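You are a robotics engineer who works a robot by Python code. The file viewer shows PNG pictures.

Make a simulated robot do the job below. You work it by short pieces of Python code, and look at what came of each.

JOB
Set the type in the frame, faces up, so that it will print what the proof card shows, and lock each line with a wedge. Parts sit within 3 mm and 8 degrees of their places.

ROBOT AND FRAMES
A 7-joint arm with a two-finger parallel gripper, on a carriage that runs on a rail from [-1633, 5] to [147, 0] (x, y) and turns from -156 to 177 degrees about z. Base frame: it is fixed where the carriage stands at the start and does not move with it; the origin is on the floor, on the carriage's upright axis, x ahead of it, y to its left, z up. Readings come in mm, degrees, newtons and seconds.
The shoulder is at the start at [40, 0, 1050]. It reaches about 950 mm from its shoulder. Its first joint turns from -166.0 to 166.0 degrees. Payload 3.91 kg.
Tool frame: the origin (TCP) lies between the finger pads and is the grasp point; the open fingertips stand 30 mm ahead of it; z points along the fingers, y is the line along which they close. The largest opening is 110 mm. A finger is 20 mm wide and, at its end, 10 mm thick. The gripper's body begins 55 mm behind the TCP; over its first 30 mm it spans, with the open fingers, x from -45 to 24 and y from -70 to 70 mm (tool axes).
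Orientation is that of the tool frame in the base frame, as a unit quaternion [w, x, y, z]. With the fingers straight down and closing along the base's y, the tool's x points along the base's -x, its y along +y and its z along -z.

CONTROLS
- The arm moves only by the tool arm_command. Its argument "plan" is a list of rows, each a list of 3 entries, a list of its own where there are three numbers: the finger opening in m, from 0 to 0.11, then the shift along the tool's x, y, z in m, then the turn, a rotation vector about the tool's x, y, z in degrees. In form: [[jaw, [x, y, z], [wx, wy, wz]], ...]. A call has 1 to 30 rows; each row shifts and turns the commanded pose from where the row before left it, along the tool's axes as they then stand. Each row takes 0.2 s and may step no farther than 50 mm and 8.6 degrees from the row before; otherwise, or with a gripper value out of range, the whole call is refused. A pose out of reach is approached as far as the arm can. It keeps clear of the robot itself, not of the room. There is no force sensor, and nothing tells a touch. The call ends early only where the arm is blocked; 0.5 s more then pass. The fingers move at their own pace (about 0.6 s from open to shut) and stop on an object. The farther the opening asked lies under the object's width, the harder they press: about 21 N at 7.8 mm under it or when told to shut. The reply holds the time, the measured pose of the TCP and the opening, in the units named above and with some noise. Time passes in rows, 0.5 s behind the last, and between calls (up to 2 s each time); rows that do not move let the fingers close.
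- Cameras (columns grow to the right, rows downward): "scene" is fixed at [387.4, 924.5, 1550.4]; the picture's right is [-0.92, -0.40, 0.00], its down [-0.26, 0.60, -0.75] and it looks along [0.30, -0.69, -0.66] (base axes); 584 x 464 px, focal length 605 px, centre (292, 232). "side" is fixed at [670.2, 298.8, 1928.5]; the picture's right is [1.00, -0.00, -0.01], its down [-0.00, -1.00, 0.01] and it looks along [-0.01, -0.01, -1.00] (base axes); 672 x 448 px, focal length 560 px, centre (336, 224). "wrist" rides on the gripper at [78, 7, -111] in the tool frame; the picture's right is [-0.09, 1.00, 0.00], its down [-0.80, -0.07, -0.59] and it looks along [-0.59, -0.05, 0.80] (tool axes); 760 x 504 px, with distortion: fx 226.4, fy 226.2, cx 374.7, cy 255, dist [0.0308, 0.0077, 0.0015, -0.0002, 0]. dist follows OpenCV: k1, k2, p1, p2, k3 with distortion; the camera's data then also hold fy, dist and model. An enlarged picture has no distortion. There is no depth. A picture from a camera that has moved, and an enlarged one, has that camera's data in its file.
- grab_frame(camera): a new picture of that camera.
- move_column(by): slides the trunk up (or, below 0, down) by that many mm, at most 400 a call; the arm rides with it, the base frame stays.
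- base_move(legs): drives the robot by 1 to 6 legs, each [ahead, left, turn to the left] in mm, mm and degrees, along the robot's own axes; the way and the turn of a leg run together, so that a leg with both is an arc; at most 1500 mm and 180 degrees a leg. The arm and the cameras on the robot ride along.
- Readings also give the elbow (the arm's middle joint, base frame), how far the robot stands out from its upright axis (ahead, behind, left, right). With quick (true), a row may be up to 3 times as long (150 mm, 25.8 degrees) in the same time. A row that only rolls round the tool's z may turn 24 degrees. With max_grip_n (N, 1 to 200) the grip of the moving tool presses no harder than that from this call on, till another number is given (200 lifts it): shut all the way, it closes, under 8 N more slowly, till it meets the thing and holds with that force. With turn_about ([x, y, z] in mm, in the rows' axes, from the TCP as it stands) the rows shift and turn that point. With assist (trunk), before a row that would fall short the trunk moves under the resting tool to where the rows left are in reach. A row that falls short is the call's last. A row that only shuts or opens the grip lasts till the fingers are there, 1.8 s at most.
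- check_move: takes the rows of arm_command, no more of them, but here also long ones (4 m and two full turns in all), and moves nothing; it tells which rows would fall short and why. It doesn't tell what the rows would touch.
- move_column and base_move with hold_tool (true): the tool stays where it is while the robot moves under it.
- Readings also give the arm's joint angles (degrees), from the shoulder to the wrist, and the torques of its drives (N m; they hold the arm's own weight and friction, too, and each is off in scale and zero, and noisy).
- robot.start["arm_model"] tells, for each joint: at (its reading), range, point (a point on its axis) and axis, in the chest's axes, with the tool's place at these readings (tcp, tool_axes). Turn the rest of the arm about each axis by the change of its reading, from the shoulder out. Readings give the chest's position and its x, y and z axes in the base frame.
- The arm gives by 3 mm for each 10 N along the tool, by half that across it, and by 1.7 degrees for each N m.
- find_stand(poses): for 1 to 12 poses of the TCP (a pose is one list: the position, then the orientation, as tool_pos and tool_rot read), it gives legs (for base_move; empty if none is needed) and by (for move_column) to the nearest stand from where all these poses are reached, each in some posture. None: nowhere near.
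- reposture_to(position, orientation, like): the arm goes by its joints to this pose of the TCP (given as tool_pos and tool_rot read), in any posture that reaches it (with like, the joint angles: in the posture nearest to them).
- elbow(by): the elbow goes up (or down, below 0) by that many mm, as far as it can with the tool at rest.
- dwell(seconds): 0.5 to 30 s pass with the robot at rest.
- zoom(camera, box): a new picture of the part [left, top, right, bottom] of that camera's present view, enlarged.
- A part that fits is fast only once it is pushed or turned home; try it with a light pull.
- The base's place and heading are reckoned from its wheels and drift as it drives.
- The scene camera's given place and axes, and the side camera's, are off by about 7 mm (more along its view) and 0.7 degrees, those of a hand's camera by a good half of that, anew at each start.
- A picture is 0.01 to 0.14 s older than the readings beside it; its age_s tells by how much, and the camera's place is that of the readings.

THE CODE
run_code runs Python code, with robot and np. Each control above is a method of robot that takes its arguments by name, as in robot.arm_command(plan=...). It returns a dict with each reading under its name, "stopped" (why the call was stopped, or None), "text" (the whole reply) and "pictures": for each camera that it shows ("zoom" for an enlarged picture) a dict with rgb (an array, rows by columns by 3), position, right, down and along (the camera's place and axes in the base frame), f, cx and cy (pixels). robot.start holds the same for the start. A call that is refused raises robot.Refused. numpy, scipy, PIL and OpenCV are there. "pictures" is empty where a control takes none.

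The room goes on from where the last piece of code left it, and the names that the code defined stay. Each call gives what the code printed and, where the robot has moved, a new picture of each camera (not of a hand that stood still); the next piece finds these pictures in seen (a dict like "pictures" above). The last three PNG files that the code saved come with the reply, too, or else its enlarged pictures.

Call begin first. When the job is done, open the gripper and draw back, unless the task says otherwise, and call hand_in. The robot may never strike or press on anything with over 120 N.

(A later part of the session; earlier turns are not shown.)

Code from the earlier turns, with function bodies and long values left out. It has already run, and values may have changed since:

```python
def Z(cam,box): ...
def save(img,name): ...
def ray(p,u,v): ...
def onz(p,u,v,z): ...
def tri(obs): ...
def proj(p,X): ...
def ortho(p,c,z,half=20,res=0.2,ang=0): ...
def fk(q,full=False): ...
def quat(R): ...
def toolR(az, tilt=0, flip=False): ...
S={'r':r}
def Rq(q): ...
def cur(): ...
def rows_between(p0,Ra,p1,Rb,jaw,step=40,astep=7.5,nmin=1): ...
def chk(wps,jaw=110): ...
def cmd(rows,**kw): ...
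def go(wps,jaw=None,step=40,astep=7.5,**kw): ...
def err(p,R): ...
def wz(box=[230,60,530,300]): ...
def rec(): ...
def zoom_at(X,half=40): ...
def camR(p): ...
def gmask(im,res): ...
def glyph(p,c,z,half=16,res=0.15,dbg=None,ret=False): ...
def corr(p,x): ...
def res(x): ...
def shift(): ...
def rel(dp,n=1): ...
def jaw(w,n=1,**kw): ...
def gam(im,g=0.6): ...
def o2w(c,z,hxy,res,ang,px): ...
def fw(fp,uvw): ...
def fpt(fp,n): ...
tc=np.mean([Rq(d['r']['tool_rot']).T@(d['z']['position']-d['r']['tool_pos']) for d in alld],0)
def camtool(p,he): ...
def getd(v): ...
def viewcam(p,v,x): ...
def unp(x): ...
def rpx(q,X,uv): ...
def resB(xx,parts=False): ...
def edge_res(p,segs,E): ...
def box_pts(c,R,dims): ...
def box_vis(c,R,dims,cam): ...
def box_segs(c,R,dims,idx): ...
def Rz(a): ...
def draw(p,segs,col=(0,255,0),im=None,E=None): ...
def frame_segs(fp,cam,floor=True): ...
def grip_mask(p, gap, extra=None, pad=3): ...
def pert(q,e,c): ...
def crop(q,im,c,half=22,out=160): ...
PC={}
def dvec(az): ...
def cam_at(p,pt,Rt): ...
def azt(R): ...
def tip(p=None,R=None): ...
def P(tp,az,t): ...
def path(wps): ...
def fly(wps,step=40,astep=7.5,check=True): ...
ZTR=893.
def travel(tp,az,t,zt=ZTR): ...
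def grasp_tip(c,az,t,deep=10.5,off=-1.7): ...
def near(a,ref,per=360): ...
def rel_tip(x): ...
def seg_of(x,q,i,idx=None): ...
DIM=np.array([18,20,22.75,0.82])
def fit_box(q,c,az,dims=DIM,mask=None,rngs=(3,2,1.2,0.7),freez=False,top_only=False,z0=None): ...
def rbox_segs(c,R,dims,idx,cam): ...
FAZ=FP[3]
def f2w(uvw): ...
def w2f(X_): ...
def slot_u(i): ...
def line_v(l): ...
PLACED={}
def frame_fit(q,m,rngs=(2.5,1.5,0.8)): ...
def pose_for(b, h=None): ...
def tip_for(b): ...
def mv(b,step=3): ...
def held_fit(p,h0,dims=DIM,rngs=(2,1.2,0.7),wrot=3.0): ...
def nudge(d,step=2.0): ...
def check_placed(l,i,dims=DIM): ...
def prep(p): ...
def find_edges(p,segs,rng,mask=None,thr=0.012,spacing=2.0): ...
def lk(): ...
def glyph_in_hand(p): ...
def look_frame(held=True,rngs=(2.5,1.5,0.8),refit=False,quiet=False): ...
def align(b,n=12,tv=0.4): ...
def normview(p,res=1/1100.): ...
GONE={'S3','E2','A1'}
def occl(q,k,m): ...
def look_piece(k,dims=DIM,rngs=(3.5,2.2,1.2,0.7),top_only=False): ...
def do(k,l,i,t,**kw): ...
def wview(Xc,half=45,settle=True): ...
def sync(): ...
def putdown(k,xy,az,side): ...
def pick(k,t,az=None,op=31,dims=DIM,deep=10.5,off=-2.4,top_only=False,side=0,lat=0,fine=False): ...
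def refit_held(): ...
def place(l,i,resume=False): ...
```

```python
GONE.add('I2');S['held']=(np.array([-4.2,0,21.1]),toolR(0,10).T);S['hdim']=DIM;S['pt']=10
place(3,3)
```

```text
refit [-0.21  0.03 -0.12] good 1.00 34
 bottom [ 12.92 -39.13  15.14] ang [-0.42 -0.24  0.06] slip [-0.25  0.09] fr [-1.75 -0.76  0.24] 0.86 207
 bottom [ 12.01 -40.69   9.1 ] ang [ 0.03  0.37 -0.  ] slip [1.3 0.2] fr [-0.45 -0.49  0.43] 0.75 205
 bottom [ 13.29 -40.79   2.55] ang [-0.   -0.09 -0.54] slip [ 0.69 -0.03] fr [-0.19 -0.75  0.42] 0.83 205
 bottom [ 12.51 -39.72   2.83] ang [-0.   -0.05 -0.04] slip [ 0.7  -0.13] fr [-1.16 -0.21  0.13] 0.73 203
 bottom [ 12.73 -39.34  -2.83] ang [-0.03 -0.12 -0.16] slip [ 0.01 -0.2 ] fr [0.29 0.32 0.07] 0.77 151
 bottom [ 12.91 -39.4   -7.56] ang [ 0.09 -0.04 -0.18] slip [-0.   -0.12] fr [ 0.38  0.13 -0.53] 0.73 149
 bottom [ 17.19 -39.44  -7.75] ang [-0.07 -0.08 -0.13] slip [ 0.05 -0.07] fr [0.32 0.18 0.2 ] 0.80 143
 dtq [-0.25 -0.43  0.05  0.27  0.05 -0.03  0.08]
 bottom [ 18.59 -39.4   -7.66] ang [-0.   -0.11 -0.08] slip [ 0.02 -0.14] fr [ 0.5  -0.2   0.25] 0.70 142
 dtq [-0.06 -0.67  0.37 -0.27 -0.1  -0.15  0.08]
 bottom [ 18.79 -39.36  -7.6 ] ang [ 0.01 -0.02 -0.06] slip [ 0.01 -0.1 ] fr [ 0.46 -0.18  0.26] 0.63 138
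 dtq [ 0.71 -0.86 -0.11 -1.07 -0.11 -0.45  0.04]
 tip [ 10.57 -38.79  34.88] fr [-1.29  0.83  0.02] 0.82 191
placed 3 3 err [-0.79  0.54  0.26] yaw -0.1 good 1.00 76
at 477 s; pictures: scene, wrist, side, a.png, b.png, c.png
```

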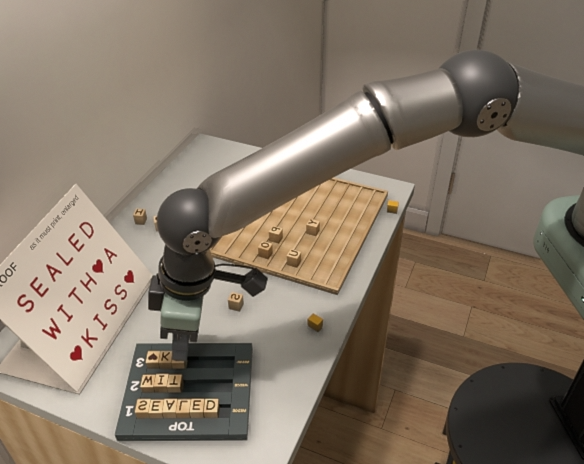

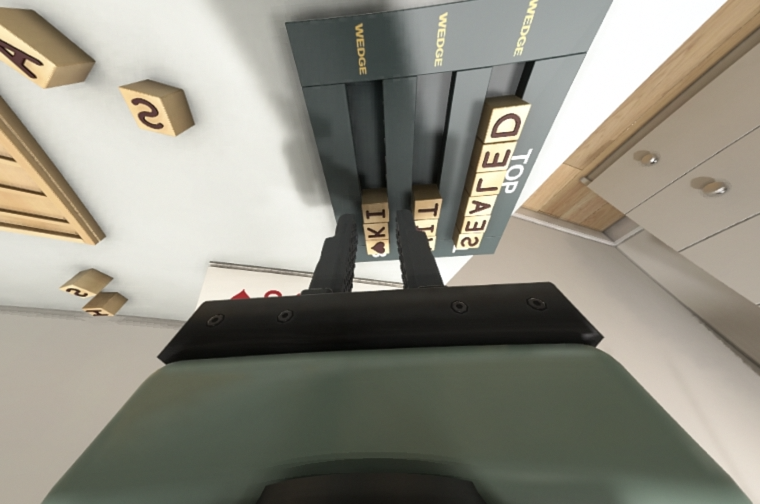

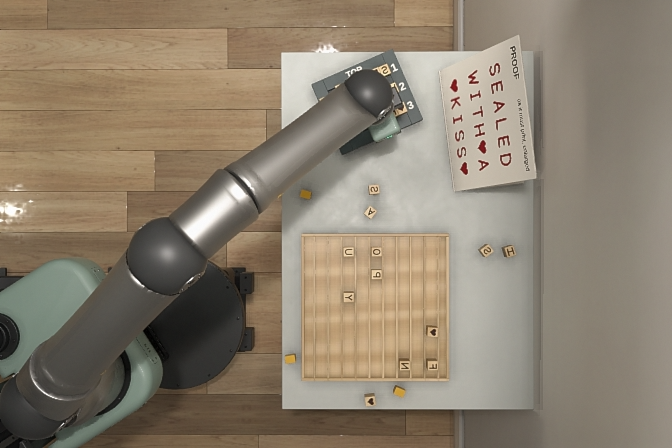

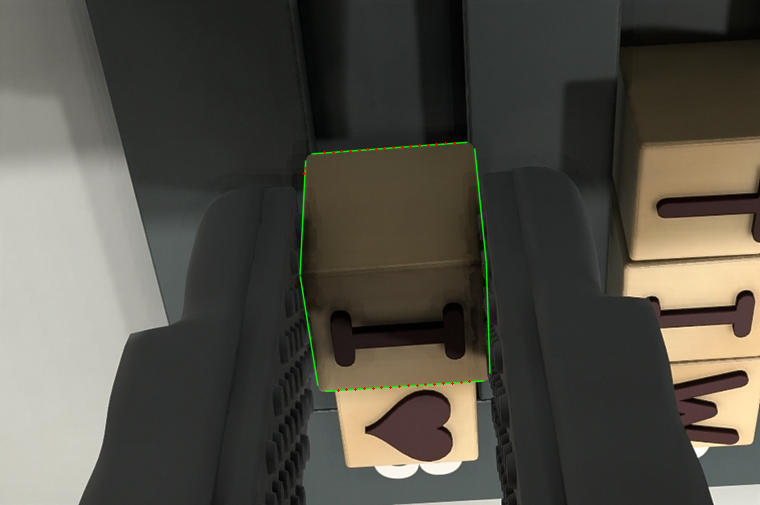

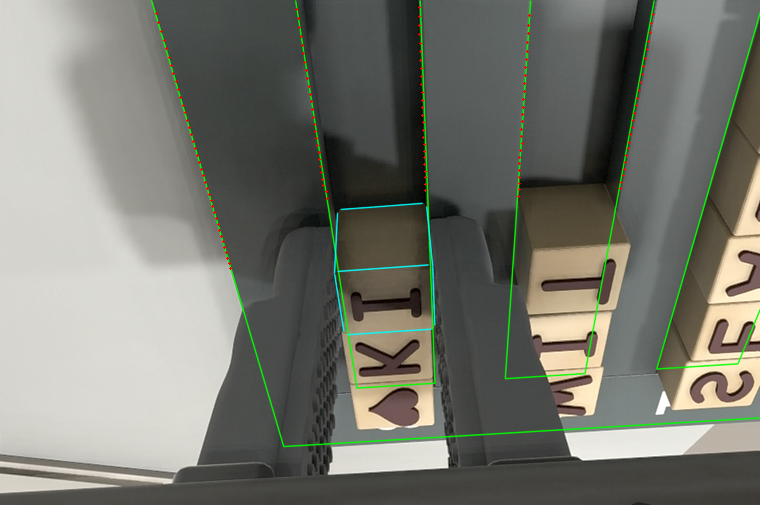

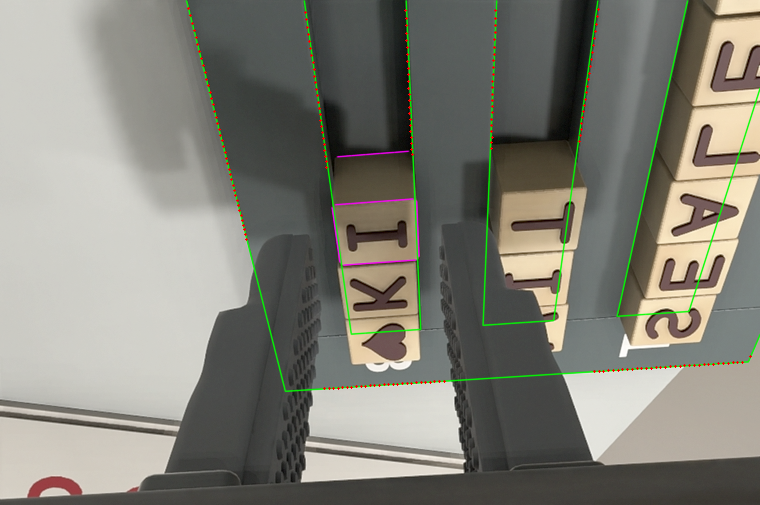

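```python
pick('S2',24,az=38,side=90,deep=12.5,off=-0.5,op=27)
fly([([850,300,ZTR],45,S['pt'])])
putdown('S2',[795,355],70,90)
pick('S2',8,az=-20);GONE.add('S2')
place(3,4)
```

```text
S2 seen [944.64 243.52 842.45  37.04] d [ 0.34  0.07  0.15 -1.26] good 0.97 89 tip rel [-0.81  1.01 18.7 ]
S2 seen [944.83 243.46 842.74  37.1 ] d [ 0.19 -0.06  0.44  0.06] good 0.93 89 tip rel [ 0.01 -0.18  8.07]
S2 seen [944.3  243.01 842.1   37.27] d [-0.34 -0.51 -0.2   0.23] good 0.90 86 tip rel [ 0.32 -0.92 -9.21]
held [-3.54 -0.   21.13] [-0.06 -0.   -0.34 -0.   -0.   -0.  ] good 1.00 36 gap 17.0 elbow z 1199.6 [22.7, 61.8, 8.5, 48.8, 3.0, 48.1, -26.2]
 top z 842.7 [ 0.02 -0.7  -0.31  0.48 -0.04  0.    0.03]
 top z 841.7 [-0.16  0.08  0.25  0.58 -0.1  -0.01 -0.02]
S2 seen [794.14 355.64 842.25  69.54] d [-0.78  1.17 -0.05 -0.46] good 0.96 89 tip rel [-0.79 -0.87 20.58]
S2 seen [794.98 355.73 842.28 -20.11] d [ 0.84  0.09 -0.02  0.35] good 0.89 91 tip rel [-2.6   1.69 17.53]
S2 seen [795.81 355.37 842.84 -20.37] d [ 0.83 -0.36  0.54 -0.26] good 0.89 91 tip rel [-3.69 -0.94  6.92]
S2 seen [795.67 354.45 842.86 -20.36] d [ 0.69 -1.28  0.56 -0.25] good 0.90 91 tip rel [-1.88 -1.69 -9.19]
S2 seen [795.68 354.49 842.64 -20.44] d [ 0.7  -1.24  0.34 -0.33] good 0.88 91 tip rel [-2.39  0.47 -9.39]
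held [-3.53 -0.07 20.23] [ 0.1  -0.07 -0.78  0.    0.01 -0.  ] good 1.00 33 gap 19.2 elbow z 1241.2 [-6.6, 54.6, -16.2, 61.8, 7.8, 59.3, 47.1]
 refit [ 0.42  0.   -0.92] good 1.00 32
 bottom [ -8.92 -38.54  17.17] ang [-0.22 -0.48  0.14] slip [-0.12  0.04] fr [-0.33 -0.09 -0.06] 0.89 295
 bottom [ -5.28 -39.51   8.93] ang [-0.13  0.03  0.06] slip [ 0.1  -0.04] fr [-0.58  0.86  0.71] 0.81 273
 bottom [ -5.33 -39.52   2.  ] ang [-0.13  0.11  0.08] slip [ 0.04 -0.12] fr [-0.32  0.04  0.43] 0.76 260
 bottom [ -5.24 -39.52  -3.75] ang [-0.18  0.13  0.09] slip [-0.01 -0.21] fr [-0.39 -0.13  1.03] 0.72 241
 bottom [ -5.25 -39.58  -8.12] ang [-0.2   0.11  0.08] slip [ 0.09 -0.07] fr [ 0.15 -0.23 -0.28] 0.69 223
 bottom [ -0.5  -39.46  -8.58] ang [-0.13  0.1   0.05] slip [ 0.06 -0.02] fr [-0.74 -0.52  0.97] 0.72 227
 dtq [-0.05 -0.39  0.28 -0.17 -0.03 -0.01  0.06]
 bottom [  0.86 -39.98  -8.26] ang [-0.08  0.2   0.11] slip [ 0.07 -0.11] fr [-0.82 -0.94  0.77] 0.67 228
 dtq [ 1.3   0.04 -0.59 -0.34 -0.32 -0.46  0.08]
 tip [ -7.19 -40.37  32.62] fr [-0.39 -0.74  0.23] 0.94 327
placed 3 4 err [-0.44 -0.14  0.08] yaw 0.1 good 1.00 76
at 521 s; pictures: scene, wrist, side, a.png, b.png, c.png
```

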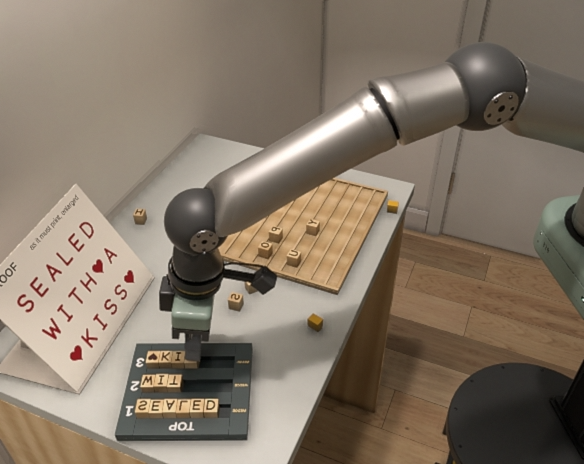

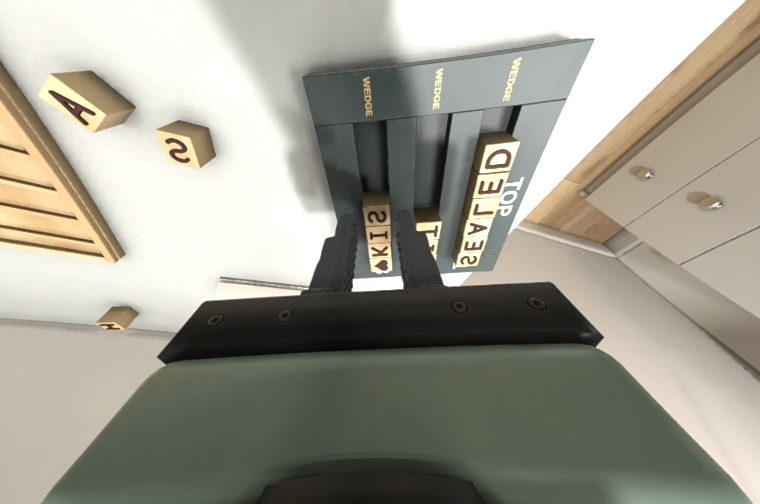

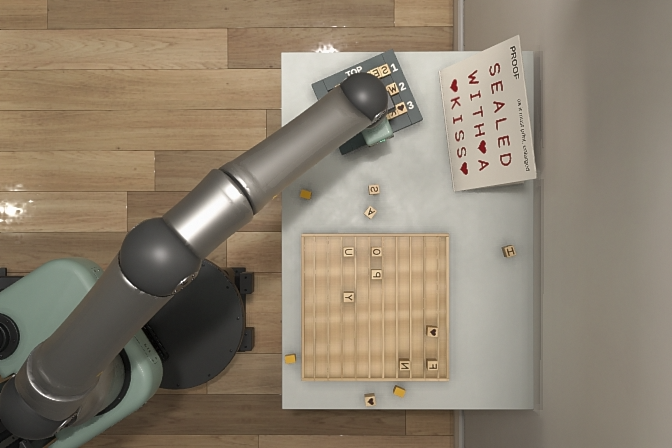

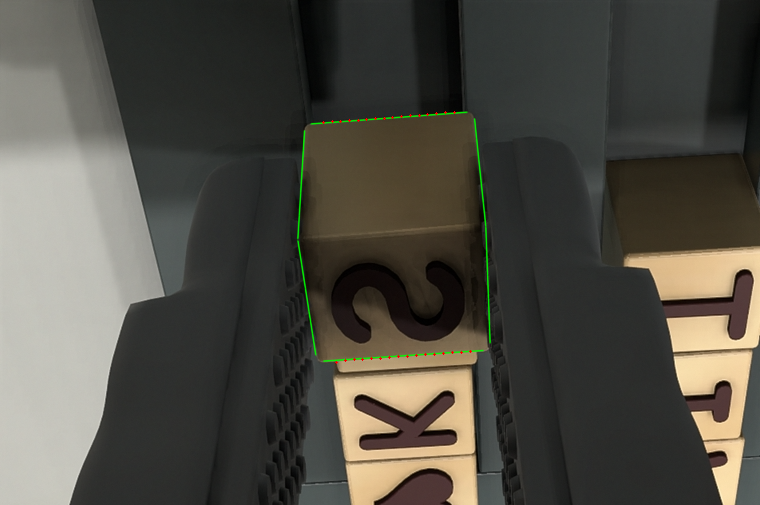

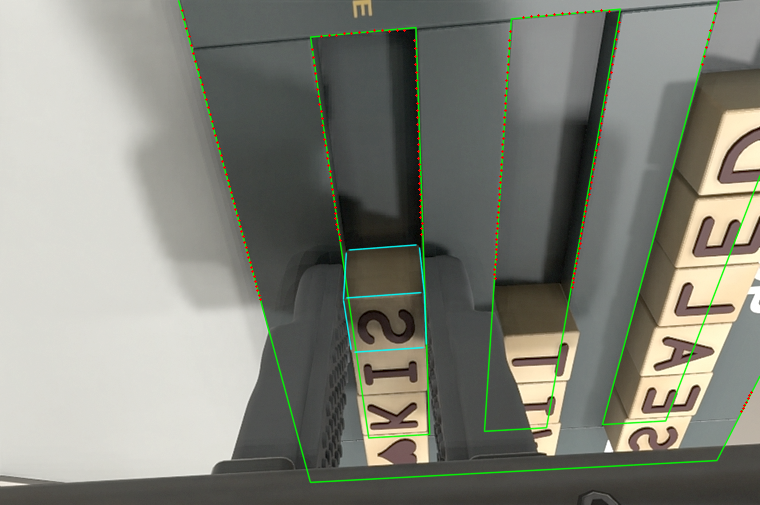

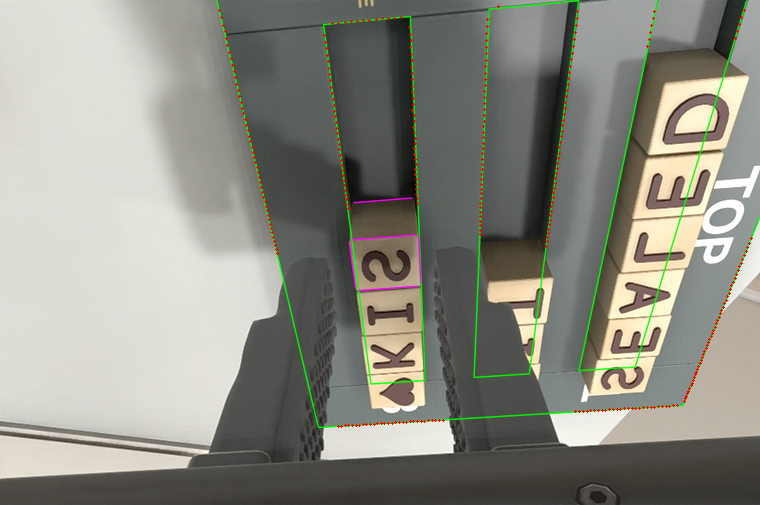

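```python
pick('H',30,deep=11.5,off=-1.3);GONE.add('H')
fly([([830,300,ZTR],20,S['pt'])])
place(2,4)
```

```text
H seen [989.24 241.82 842.13  16.46] d [ 0.26 -0.19 -0.17  0.12] good 0.89 91 tip rel [-2.01  1.93 21.81]
H seen [988.9  242.34 842.53  16.52] d [-0.34  0.53  0.23  0.06] good 0.92 91 tip rel [-1.5  -0.2   8.58]
H seen [990.27 242.86 842.98  16.53] d [1.03 1.05 0.68 0.07] good 0.94 79 tip rel [-1.17 -1.47 -5.07]
H seen [989.38 242.98 842.33  16.76] d [0.14 1.16 0.03 0.3 ] good 0.93 81 tip rel [-0.75 -0.5  -6.48]
held [-3.57 -0.05 24.9 ] [ 0.31 -0.05  0.14 -0.    0.    0.  ] good 0.97 30 gap 19.1 elbow z 1173.7 [16.7, 65.7, -2.2, 42.7, 4.2, 41.7, -3.7]
 refit [ 0.42  0.06 -0.36] good 0.86 36
 bottom [-7.77 -2.45 18.63] ang [0.01 0.01 0.02] slip [0.45 0.03] fr [-1.42 -0.48  0.4 ] 0.90 366
 bottom [-5.26  1.48  7.21] ang [-0.11  0.02 -0.  ] slip [ 0.11 -0.09] fr [-0.13  0.41 -0.12] 0.94 379
 bottom [-5.27 -0.72  2.05] ang [-0.02  0.02  0.01] slip [-0.38 -0.08] fr [-0.24 -0.36  0.69] 0.94 373
 bottom [-5.34  0.27  1.02] ang [-0.05  0.02  0.  ] slip [-0.45 -0.08] fr [-0.53  0.21  0.33] 0.92 368
 bottom [-5.84  0.21 -1.68] ang [-0.07  0.01  0.  ] slip [ 0.22 -0.02] fr [-0.35  0.09  0.66] 0.92 364
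 bottom [-4.59  0.24 -8.15] ang [-0.01  0.01  0.  ] slip [-0.3  -0.03] fr [-0.19 -0.02  0.2 ] 0.93 346
 bottom [-0.62  0.29 -8.21] ang [-0.02  0.03  0.  ] slip [-0.36 -0.11] fr [-0.23 -0.49  0.3 ] 0.93 349
 dtq [ 0.2   0.3  -0.31 -0.46  0.04 -0.02  0.11]
 bottom [ 0.37  0.31 -8.25] ang [-0.03  0.01  0.  ] slip [-0.35 -0.1 ] fr [-0.8   0.12  0.17] 0.92 346
 dtq [ 0.21 -0.05  0.32  0.02  0.03 -0.01  0.09]
 bottom [ 0.95  0.36 -8.21] ang [-0.01  0.1   0.02] slip [-0.35 -0.03] fr [-0.64  0.24  0.71] 0.95 349
 dtq [ 0.7  -0.14 -0.52 -0.89 -0.03 -0.18  0.1 ]
 bottom [ 1.17  0.45 -8.25] ang [-0.07 -0.06  0.  ] slip [-0.4  0. ] fr [ 0.16  0.29 -0.16] 0.89 350
 dtq [ 0.98 -0.41 -0.74 -1.67 -0.07 -0.51  0.11]
 tip [-5.02 -0.75 37.81] fr [-0.98 -0.2  -0.34] 0.93 321
placed 2 4 err [-2.02  0.34 -0.1 ] yaw 1.8 good 1.00 76
at 550 s; pictures: scene, wrist, side, a.png, b.png, c.png
```

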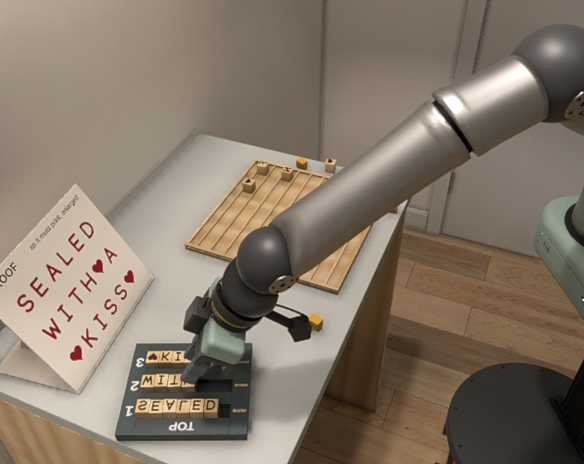

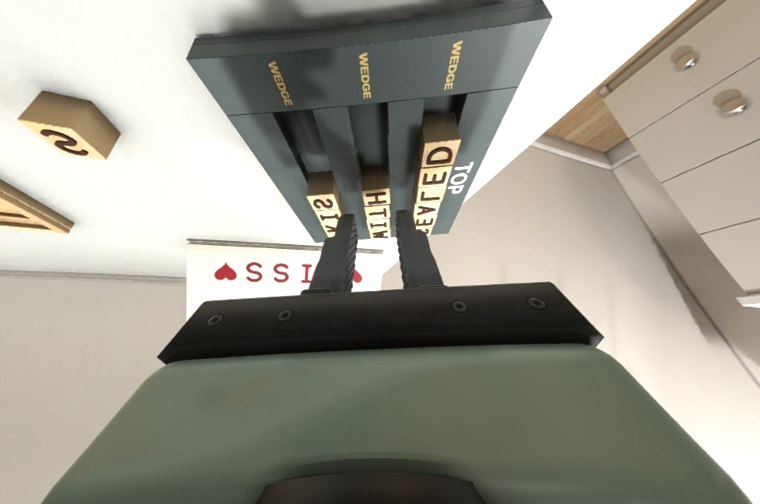

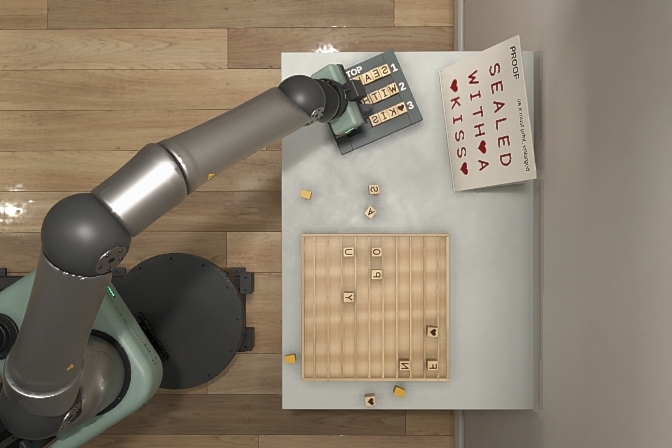

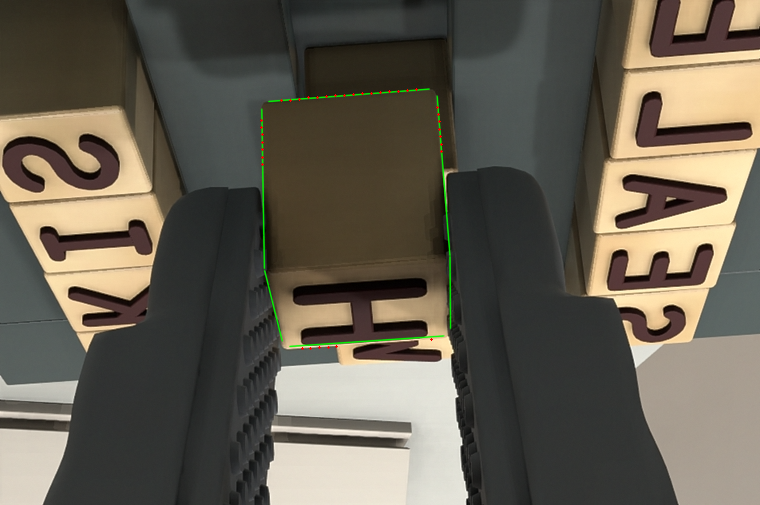

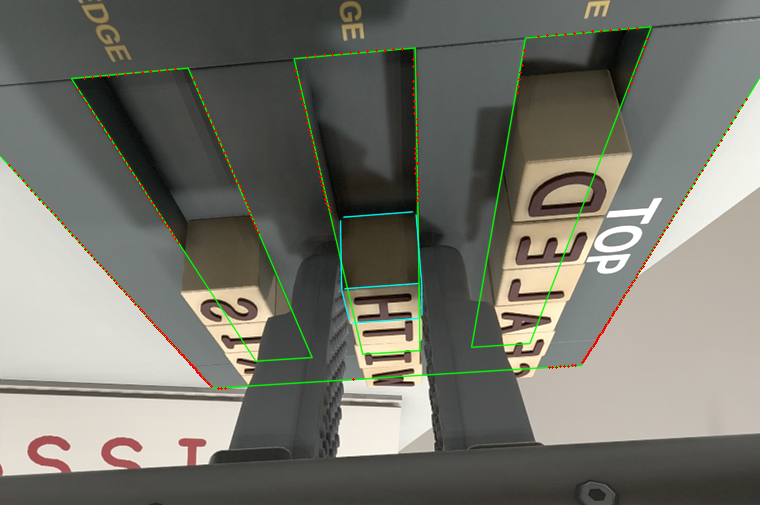

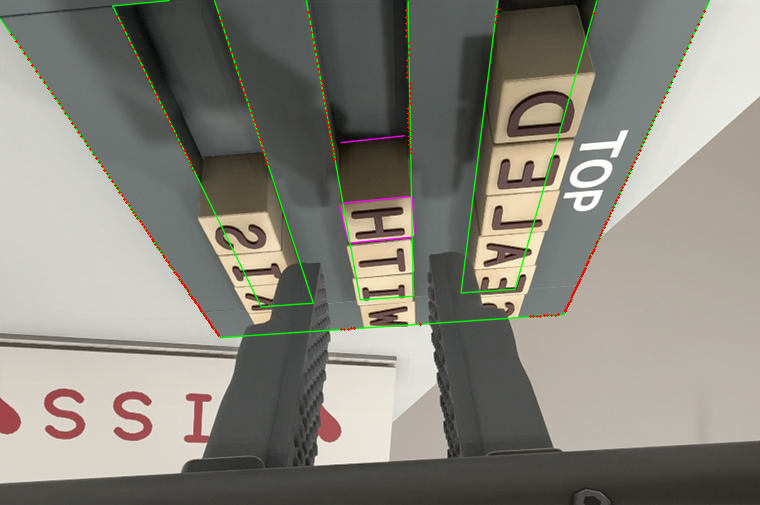

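```python
do('h2',2,5,6,op=30)
```

```text
h2 seen [838.7   87.5  850.98 -94.44] d [ 1.89 -0.08  0.68 -0.39] good 0.96 90 tip rel [-5.03  2.2  14.58]
h2 seen [837.93  87.65 850.91 -94.12] d [-0.77  0.14  0.61  0.32] good 0.90 91 tip rel [-2.42 -0.17  4.59]
h2 seen [837.76  87.38 850.33 -93.71] d [-0.94 -0.12  0.03  0.73] good 0.87 91 tip rel [-2.52 -1.6  -9.3 ]
h2 seen [837.85  86.07 850.86 -93.58] d [-0.85 -1.43  0.56  0.86] good 0.88 91 tip rel [-2.54 -0.19 -8.53]
held [-2.97 -0.05 21.08] [ 0.39 -0.05 -0.68  0.    0.01 -0.  ] good 1.00 33 gap 19.0 elbow z 1227.4 [4.9, 58.1, -39.8, 64.6, 29.2, 68.4, 85.6]
 refit [ 0.33 -0.01 -0.63] good 0.94 33
 bottom [-24.93  -1.77  16.23] ang [-0.46 -0.03 -0.1 ] slip [-0.19  1.33] fr [-0.32  0.5   0.84] 0.93 379
 bottom [-25.     0.84   9.21] ang [ 0.03 -0.01 -0.1 ] slip [ 0.04 -0.03] fr [-0.94 -0.19  0.53] 0.96 398
 bottom [-25.62   0.71   1.6 ] ang [ 0.1  -0.01 -0.1 ] slip [ 0.22 -0.07] fr [-0.26  0.3   0.15] 0.92 394
 bottom [-26.25   0.23   1.58] ang [ 0.07 -0.02 -0.11] slip [0.05 0.01] fr [-0.45 -0.18  0.51] 0.91 391
 bottom [-26.19   0.25  -3.42] ang [ 0.03  0.   -0.1 ] slip [0.03 0.02] fr [-0.64  0.01 -0.16] 0.87 393
 bottom [-25.4    0.6   -6.96] ang [ 0.04 -0.01 -0.09] slip [ 0.06 -0.  ] fr [-0.71 -0.46  0.17] 0.89 387
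 bottom [-18.57   0.22  -8.17] ang [ 0.05 -0.   -0.11] slip [ 0.04 -0.01] fr [-0.56 -0.08  0.6 ] 0.91 342
 dtq [ 0.18 -0.96 -0.05 -0.08  0.02 -0.03 -0.02]
 bottom [-17.41   0.41  -8.02] ang [ 0.03  0.09 -0.1 ] slip [ 0.04 -0.  ] fr [-0.12 -0.36  0.33] 0.92 332
 dtq [ 0.64 -1.1  -0.46 -0.53 -0.03 -0.27  0.02]
 bottom [-17.02   0.68  -7.98] ang [-0.08  0.14 -0.14] slip [-0.02 -0.02] fr [-0.23 -0.39 -0.39] 0.93 324
 dtq [ 0.25 -0.95  0.16 -0.79  0.13 -0.64  0.02]
 tip [-24.75   0.31  35.51] fr [-0.14  0.27 -0.38] 0.96 357
placed 2 5 err [-0.58  0.23 -0.02] yaw 0.3 good 1.00 76
at 580 s; pictures: scene, wrist, side, a.png, b.png, c.png
```

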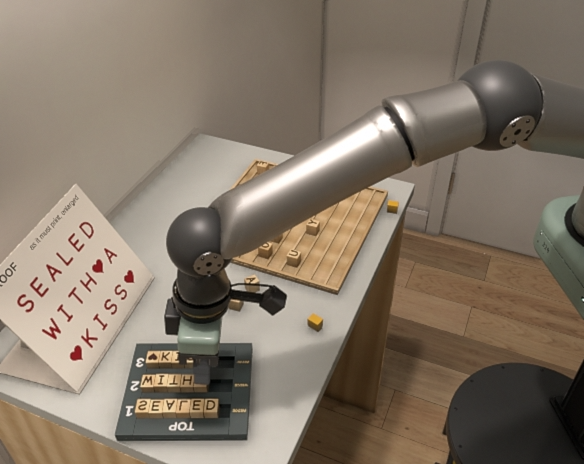

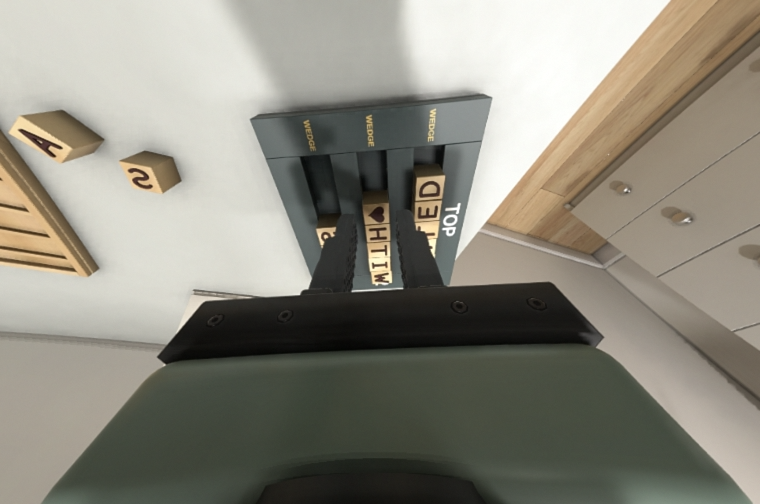

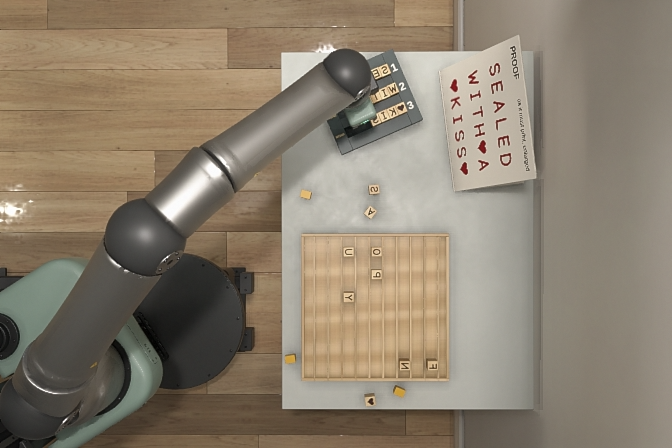

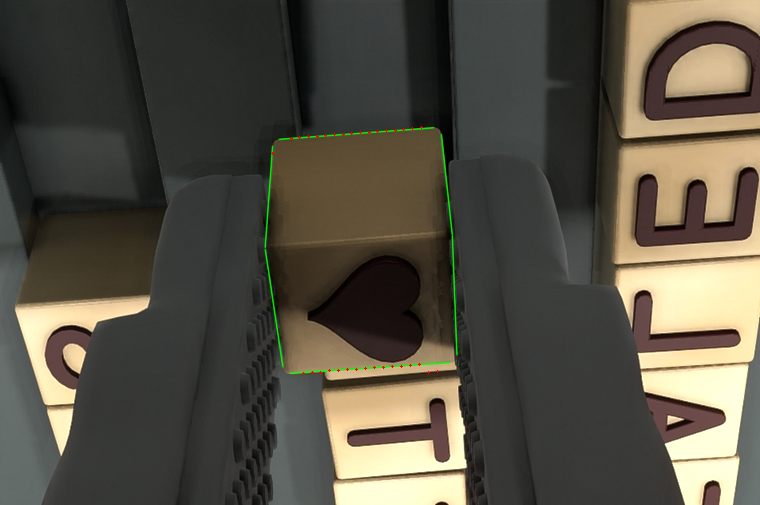

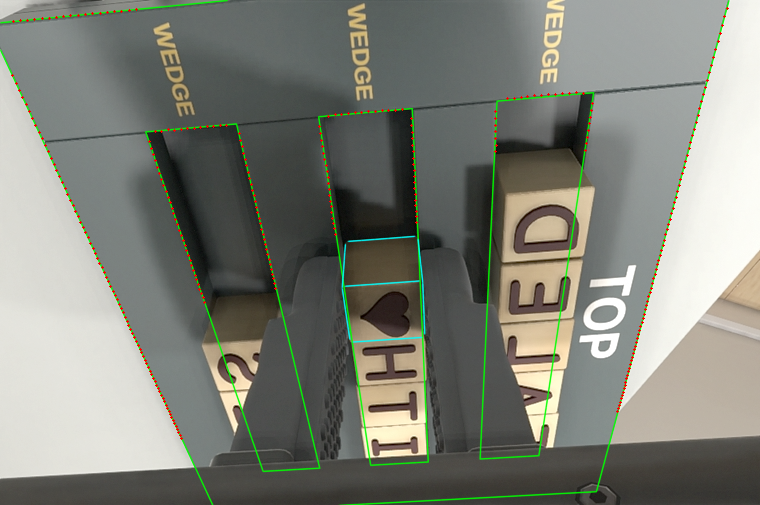

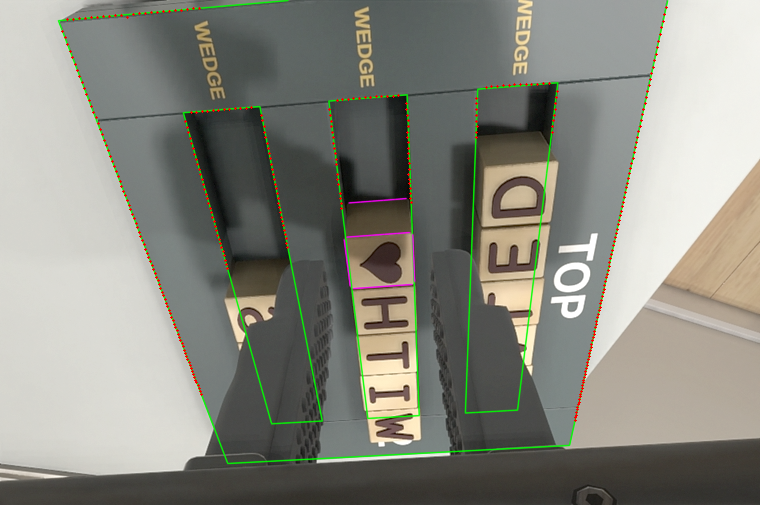

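```python
do('S1',3,5,6,az=98,side=180,op=30)
```

```text
S1 seen [726.68 364.02 842.34  95.51] d [ 0.16  0.17  0.04 -2.88] good 0.96 91 tip rel [-4.22 -0.01 13.39]
S1 seen [726.14 363.02 842.39  95.61] d [-0.54 -1.    0.09  0.1 ] good 0.96 91 tip rel [-0.96 -0.51  5.81]
S1 seen [726.36 363.26 842.35  95.53] d [-0.32 -0.76  0.05  0.02] good 0.99 91 tip rel [-1.52 -0.09 -8.66]
held [-1.79  0.06 23.05] [ 0.66  0.06  1.49 -0.   -0.01 -0.  ] good 1.00 41 gap 19.1 elbow z 1283.6 [6.9, 46.9, 7.5, 75.0, -0.3, 55.9, -64.4]
 refit [0.64 0.03 0.22] good 1.00 41
 bottom [-24.94 -40.37  19.87] ang [-0.2  -0.3  -0.04] slip [-0.11 -0.13] fr [-0.23  0.29 -0.24] 0.86 256
 bottom [-22.23 -38.57   6.54] ang [-0.19  0.2  -0.04] slip [ 0.29 -0.12] fr [ 0.01 -0.85 -0.06] 0.86 216
 bottom [-23.31 -39.33   1.74] ang [ 0.08  0.27 -0.06] slip [ 0.03 -0.03] fr [-0.28 -0.37  0.27] 0.82 224
 bottom [-24.9  -39.52   2.09] ang [ 0.24  0.22 -0.04] slip [-0.14  0.07] fr [-0.61 -0.66  0.27] 0.83 223
 bottom [-24.49 -39.27  -3.87] ang [ 0.12  0.3  -0.07] slip [-0.08  0.05] fr [-0.69  0.31  0.52] 0.89 216
 bottom [-24.5  -39.57  -6.48] ang [ 0.16  0.3  -0.05] slip [-0.03 -0.05] fr [-0.71 -0.45  0.41] 0.77 212
 bottom [-18.3  -40.18  -8.04] ang [ 0.12  0.35 -0.12] slip [-0.05 -0.02] fr [-1.37 -0.27  1.13] 0.74 172
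 dtq [ 0.02 -0.19  0.   -0.37 -0.08 -0.13 -0.08]
 bottom [-17.7  -40.22  -8.27] ang [ 0.3   0.46 -0.08] slip [-0.1   0.05] fr [-0.7  -0.34  0.06] 0.73 171
 dtq [ 1.02  0.22 -0.39 -0.4  -0.36 -0.39 -0.02]
 bottom [-17.14 -39.91  -8.32] ang [ 0.16  0.54 -0.11] slip [-0.15  0.07] fr [-0.33  0.    1.01] 0.74 171
 dtq [ 0.73 -0.36 -0.91 -1.28 -0.18 -0.92 -0.03]
 tip [-23.02 -40.49  36.22] fr [-0.49  0.15 -0.21] 0.89 240
placed 3 5 err [-1.38 -0.31  0.65] yaw 0.3 good 0.99 76
at 607 s; pictures: scene, wrist, side, a.png, b.png, c.png
```

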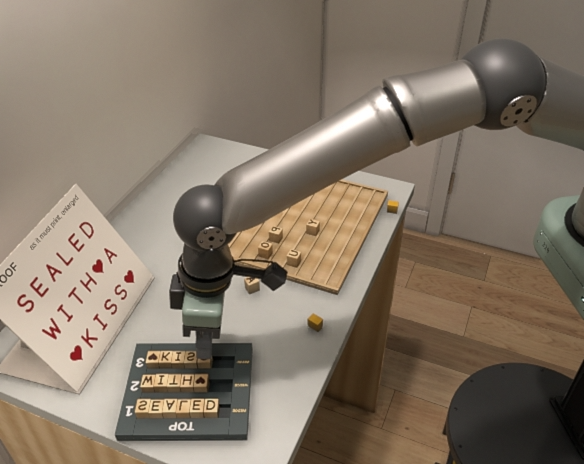

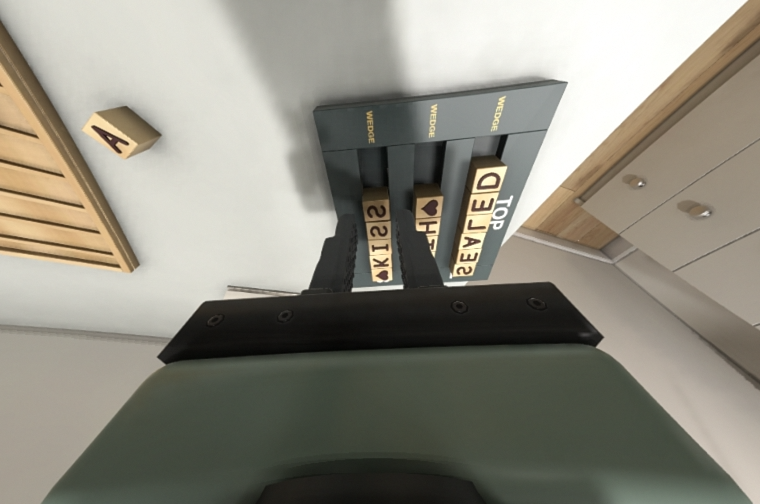

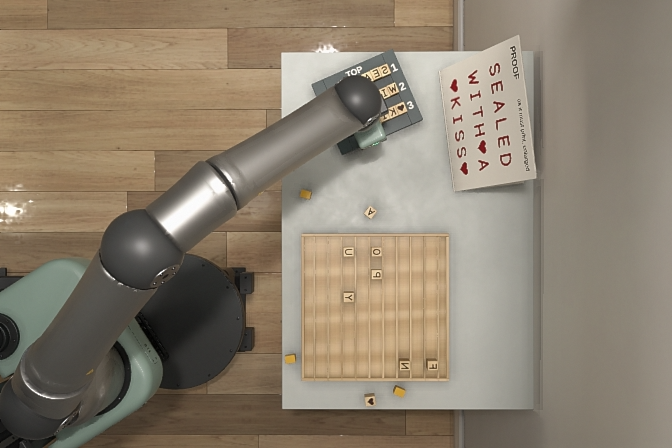

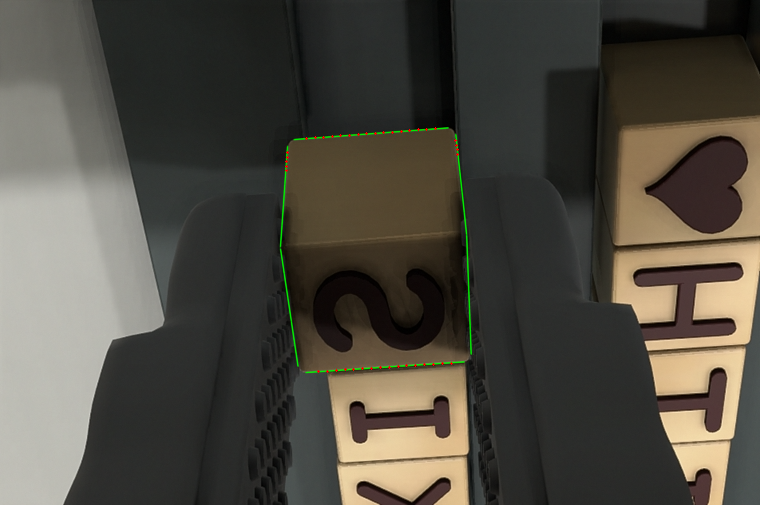

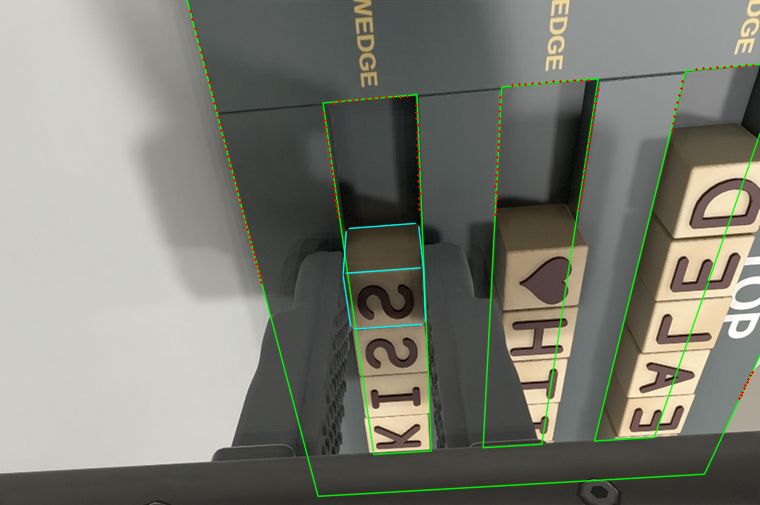

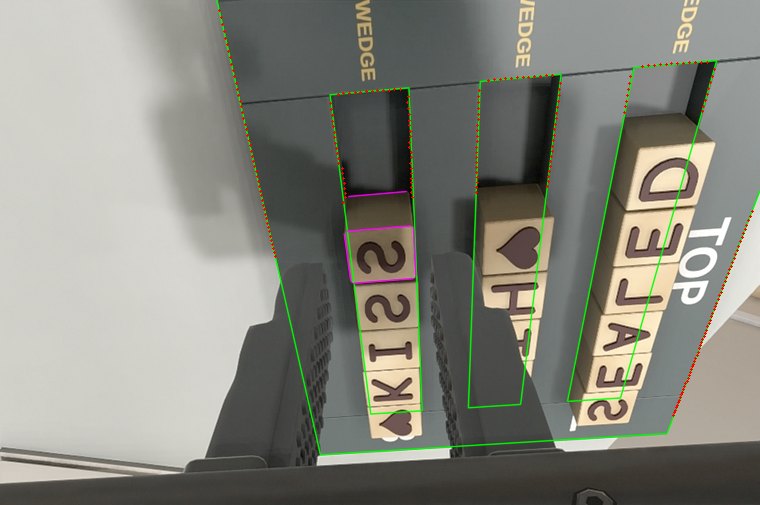

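```python
assert (3,5) in PLACED and S['jaw']>25
do('A2',2,6,6,az=139,op=30)
```

```text
A2 seen [719.35 319.03 842.58 141.21] d [ 0.23 -0.47  0.28  2.51] good 0.99 117 tip rel [-1.95  1.18 17.16]
A2 seen [720.06 318.18 842.72 141.32] d [ 0.71 -0.85  0.42  0.11] good 0.99 91 tip rel [-3.8   0.28  5.79]
A2 seen [719.68 319.93 842.49 141.21] d [0.33 0.9  0.19 0.01] good 1.00 91 tip rel [-1.89 -1.51 -9.93]
A2 seen [719.01 319.18 842.4  141.17] d [-0.34  0.15  0.1  -0.03] good 0.99 91 tip rel [-2.27 -0.18 -9.87]
held [-3.23  0.03 20.04] [ 0.06  0.03 -0.39  0.    0.01 -0.  ] good 1.00 33 gap 18.7 elbow z 1283.6 [16.1, 46.6, 17.0, 77.5, -7.7, 60.0, -108.5]
 refit [ 0.42  0.   -0.76] good 1.00 32
 bottom [-42.05  -1.39  17.86] ang [-0.17 -0.19  0.24] slip [-0.29 -0.64] fr [-0.34 -0.85 -0.23] 0.88 371
 bottom [-42.01   2.17   8.91] ang [-0.21 -0.18 -0.24] slip [0.29 0.02] fr [-0.76 -0.01 -0.19] 0.93 362
 bottom [-41.78  -1.16   1.17] ang [ 0.23  0.34 -0.22] slip [0.05 0.07] fr [-0.19 -0.04 -0.05] 0.91 339
 bottom [-40.79   0.9    1.21] ang [ 0.22  0.35 -0.22] slip [0.19 0.04] fr [-0.42  0.38 -0.45] 0.89 345
 bottom [-41.77  -0.28   1.78] ang [ 0.25  0.36 -0.22] slip [0.26 0.13] fr [-0.78 -0.08 -1.07] 0.89 340
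 bottom [-41.55  -0.37  -3.65] ang [ 0.31  0.33 -0.2 ] slip [-0.03  0.01] fr [-0.62 -0.77 -0.26] 0.91 329
 bottom [-42.21  -0.37  -6.11] ang [ 0.42  0.39 -0.15] slip [-0.07 -0.04] fr [-1.13  0.32  0.36] 0.92 320
 bottom [-35.79   0.58  -7.61] ang [ 0.24  0.34 -0.19] slip [-0.06  0.03] fr [-0.72  0.11  0.19] 0.88 337
 dtq [-1.58 -1.3   0.85 -0.58  0.4  -0.24 -0.02]
 bottom [-35.29   0.62  -7.56] ang [ 0.19  0.46 -0.19] slip [-0.04 -0.1 ] fr [-0.55  0.94  0.48] 0.88 341
 dtq [-1.06 -1.76  1.19 -1.12  0.41 -0.46 -0.01]
 tip [-43.72  -0.62  34.4 ] fr [-0.82 -0.81  0.18] 0.87 358
placed 2 6 err [-0.76  0.28 -0.06] yaw 0.1 good 1.00 76
at 638 s; pictures: scene, wrist, side, a.png, b.png, c.png
```

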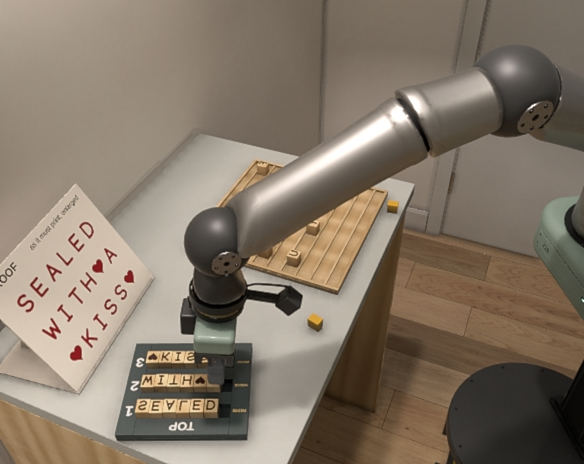

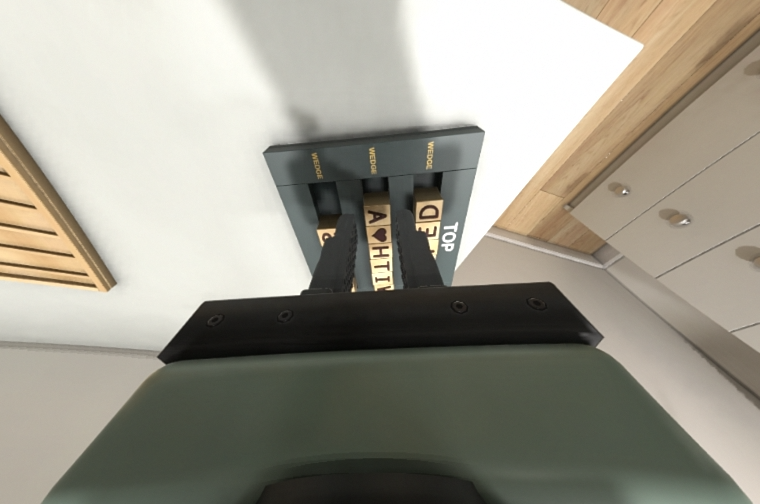

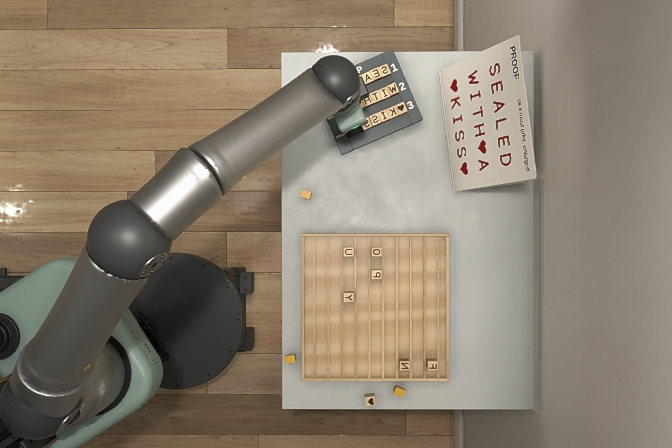

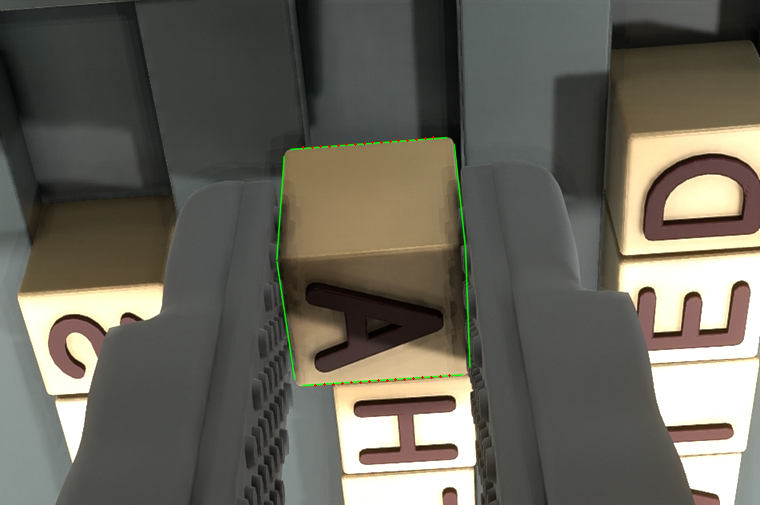

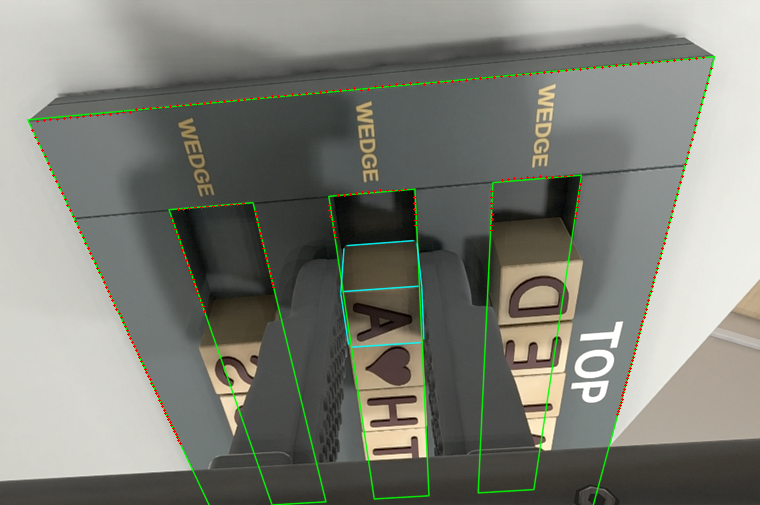

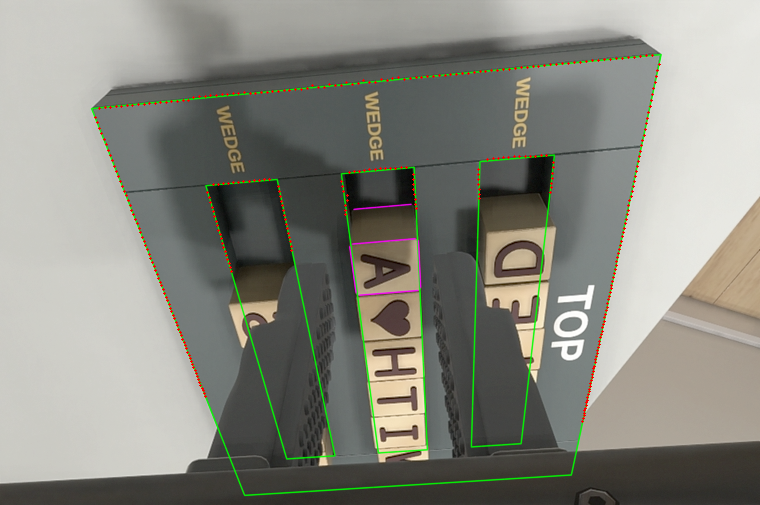

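```python
do('h3',3,6,6,op=30)
```

```text
h3 seen [717.78 -48.87 842.46 -83.18] d [ 0.98 -0.33  0.16 -0.22] good 1.00 91 tip rel [-3.93  2.06 13.31]
h3 seen [716.96 -48.78 842.29 -83.07] d [-0.82  0.09 -0.01  0.11] good 0.99 91 tip rel [-2.53  1.04  4.75]
h3 seen [717.31 -48.13 842.21 -83.06] d [-0.47  0.74 -0.09  0.13] good 0.95 91 tip rel [-1.32  1.03 -7.8 ]
h3 seen [718.1  -49.08 842.64 -83.23] d [ 0.33 -0.2   0.34 -0.05] good 0.99 91 tip rel [-2.39 -0.11 -8.09]
h3 seen [717.25 -49.2  842.66 -83.26] d [-0.53 -0.32  0.36 -0.08] good 1.00 91 tip rel [-2.42 -0.13 -9.08]
held [-2.63 -0.11 20.29] [ 0.66 -0.11 -0.9   0.    0.02 -0.  ] good 1.00 33 gap 19.1 elbow z 1320.2 [6.3, 41.3, -42.9, 99.4, 27.6, 49.5, 56.8]
 refit [ 0.52 -0.05 -0.69] good 0.97 30
 bottom [-43.32 -38.6   14.53] ang [-0.22  0.15  0.01] slip [-0.01  1.4 ] fr [-0.82 -1.39 -0.15] 0.76 245
 bottom [-41.9  -40.53   7.74] ang [-0.31  0.22  0.22] slip [0.03 0.01] fr [0.59 0.24 0.39] 0.76 234
 bottom [-42.58 -38.65   1.54] ang [ 0.03 -0.06 -0.15] slip [-0.   -0.03] fr [-0.54  0.05 -0.41] 0.78 209
 bottom [-42.59 -40.03   1.6 ] ang [ 0.04 -0.12 -0.17] slip [ 0.02 -0.04] fr [-0.74 -0.37  0.3 ] 0.77 211
 bottom [-43.34 -40.19  -3.44] ang [ 0.08 -0.03 -0.15] slip [ 0.01 -0.07] fr [-0.43  0.03 -0.07] 0.80 193
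 bottom [-43.39 -39.77  -7.87] ang [ 0.17 -0.   -0.08] slip [ 0.13 -0.05] fr [ 0.16 -0.07 -0.04] 0.87 182
 bottom [-35.82 -39.19  -7.65] ang [ 0.   -0.03 -0.1 ] slip [ 0.   -0.01] fr [-0.37  0.53  0.04] 0.82 197
 dtq [-0.14 -0.82  0.59 -0.26 -0.01 -0.01  0.05]
 bottom [-35.18 -39.18  -6.79] ang [ 0.05  0.04 -0.11] slip [ 0.06 -0.03] fr [-0.51 -0.64  0.14] 0.78 195
 dtq [-0.06 -0.78  0.41 -0.41 -0.1  -0.26  0.  ]
 bottom [-34.72 -39.2   -6.78] ang [ 0.08  0.08 -0.11] slip [ 0.02 -0.09] fr [-0.46 -0.62  0.18] 0.80 194
 dtq [ 0.48 -1.53  0.3  -1.16 -0.09 -0.46 -0.02]
 tip [-41.84 -38.97  35.76] fr [-1.19  0.28 -0.41] 0.88 260
placed 3 6 err [-1.29  0.51  0.32] yaw 0.3 good 1.00 76
at 669 s; pictures: scene, wrist, side, a.png, b.png, c.png
```

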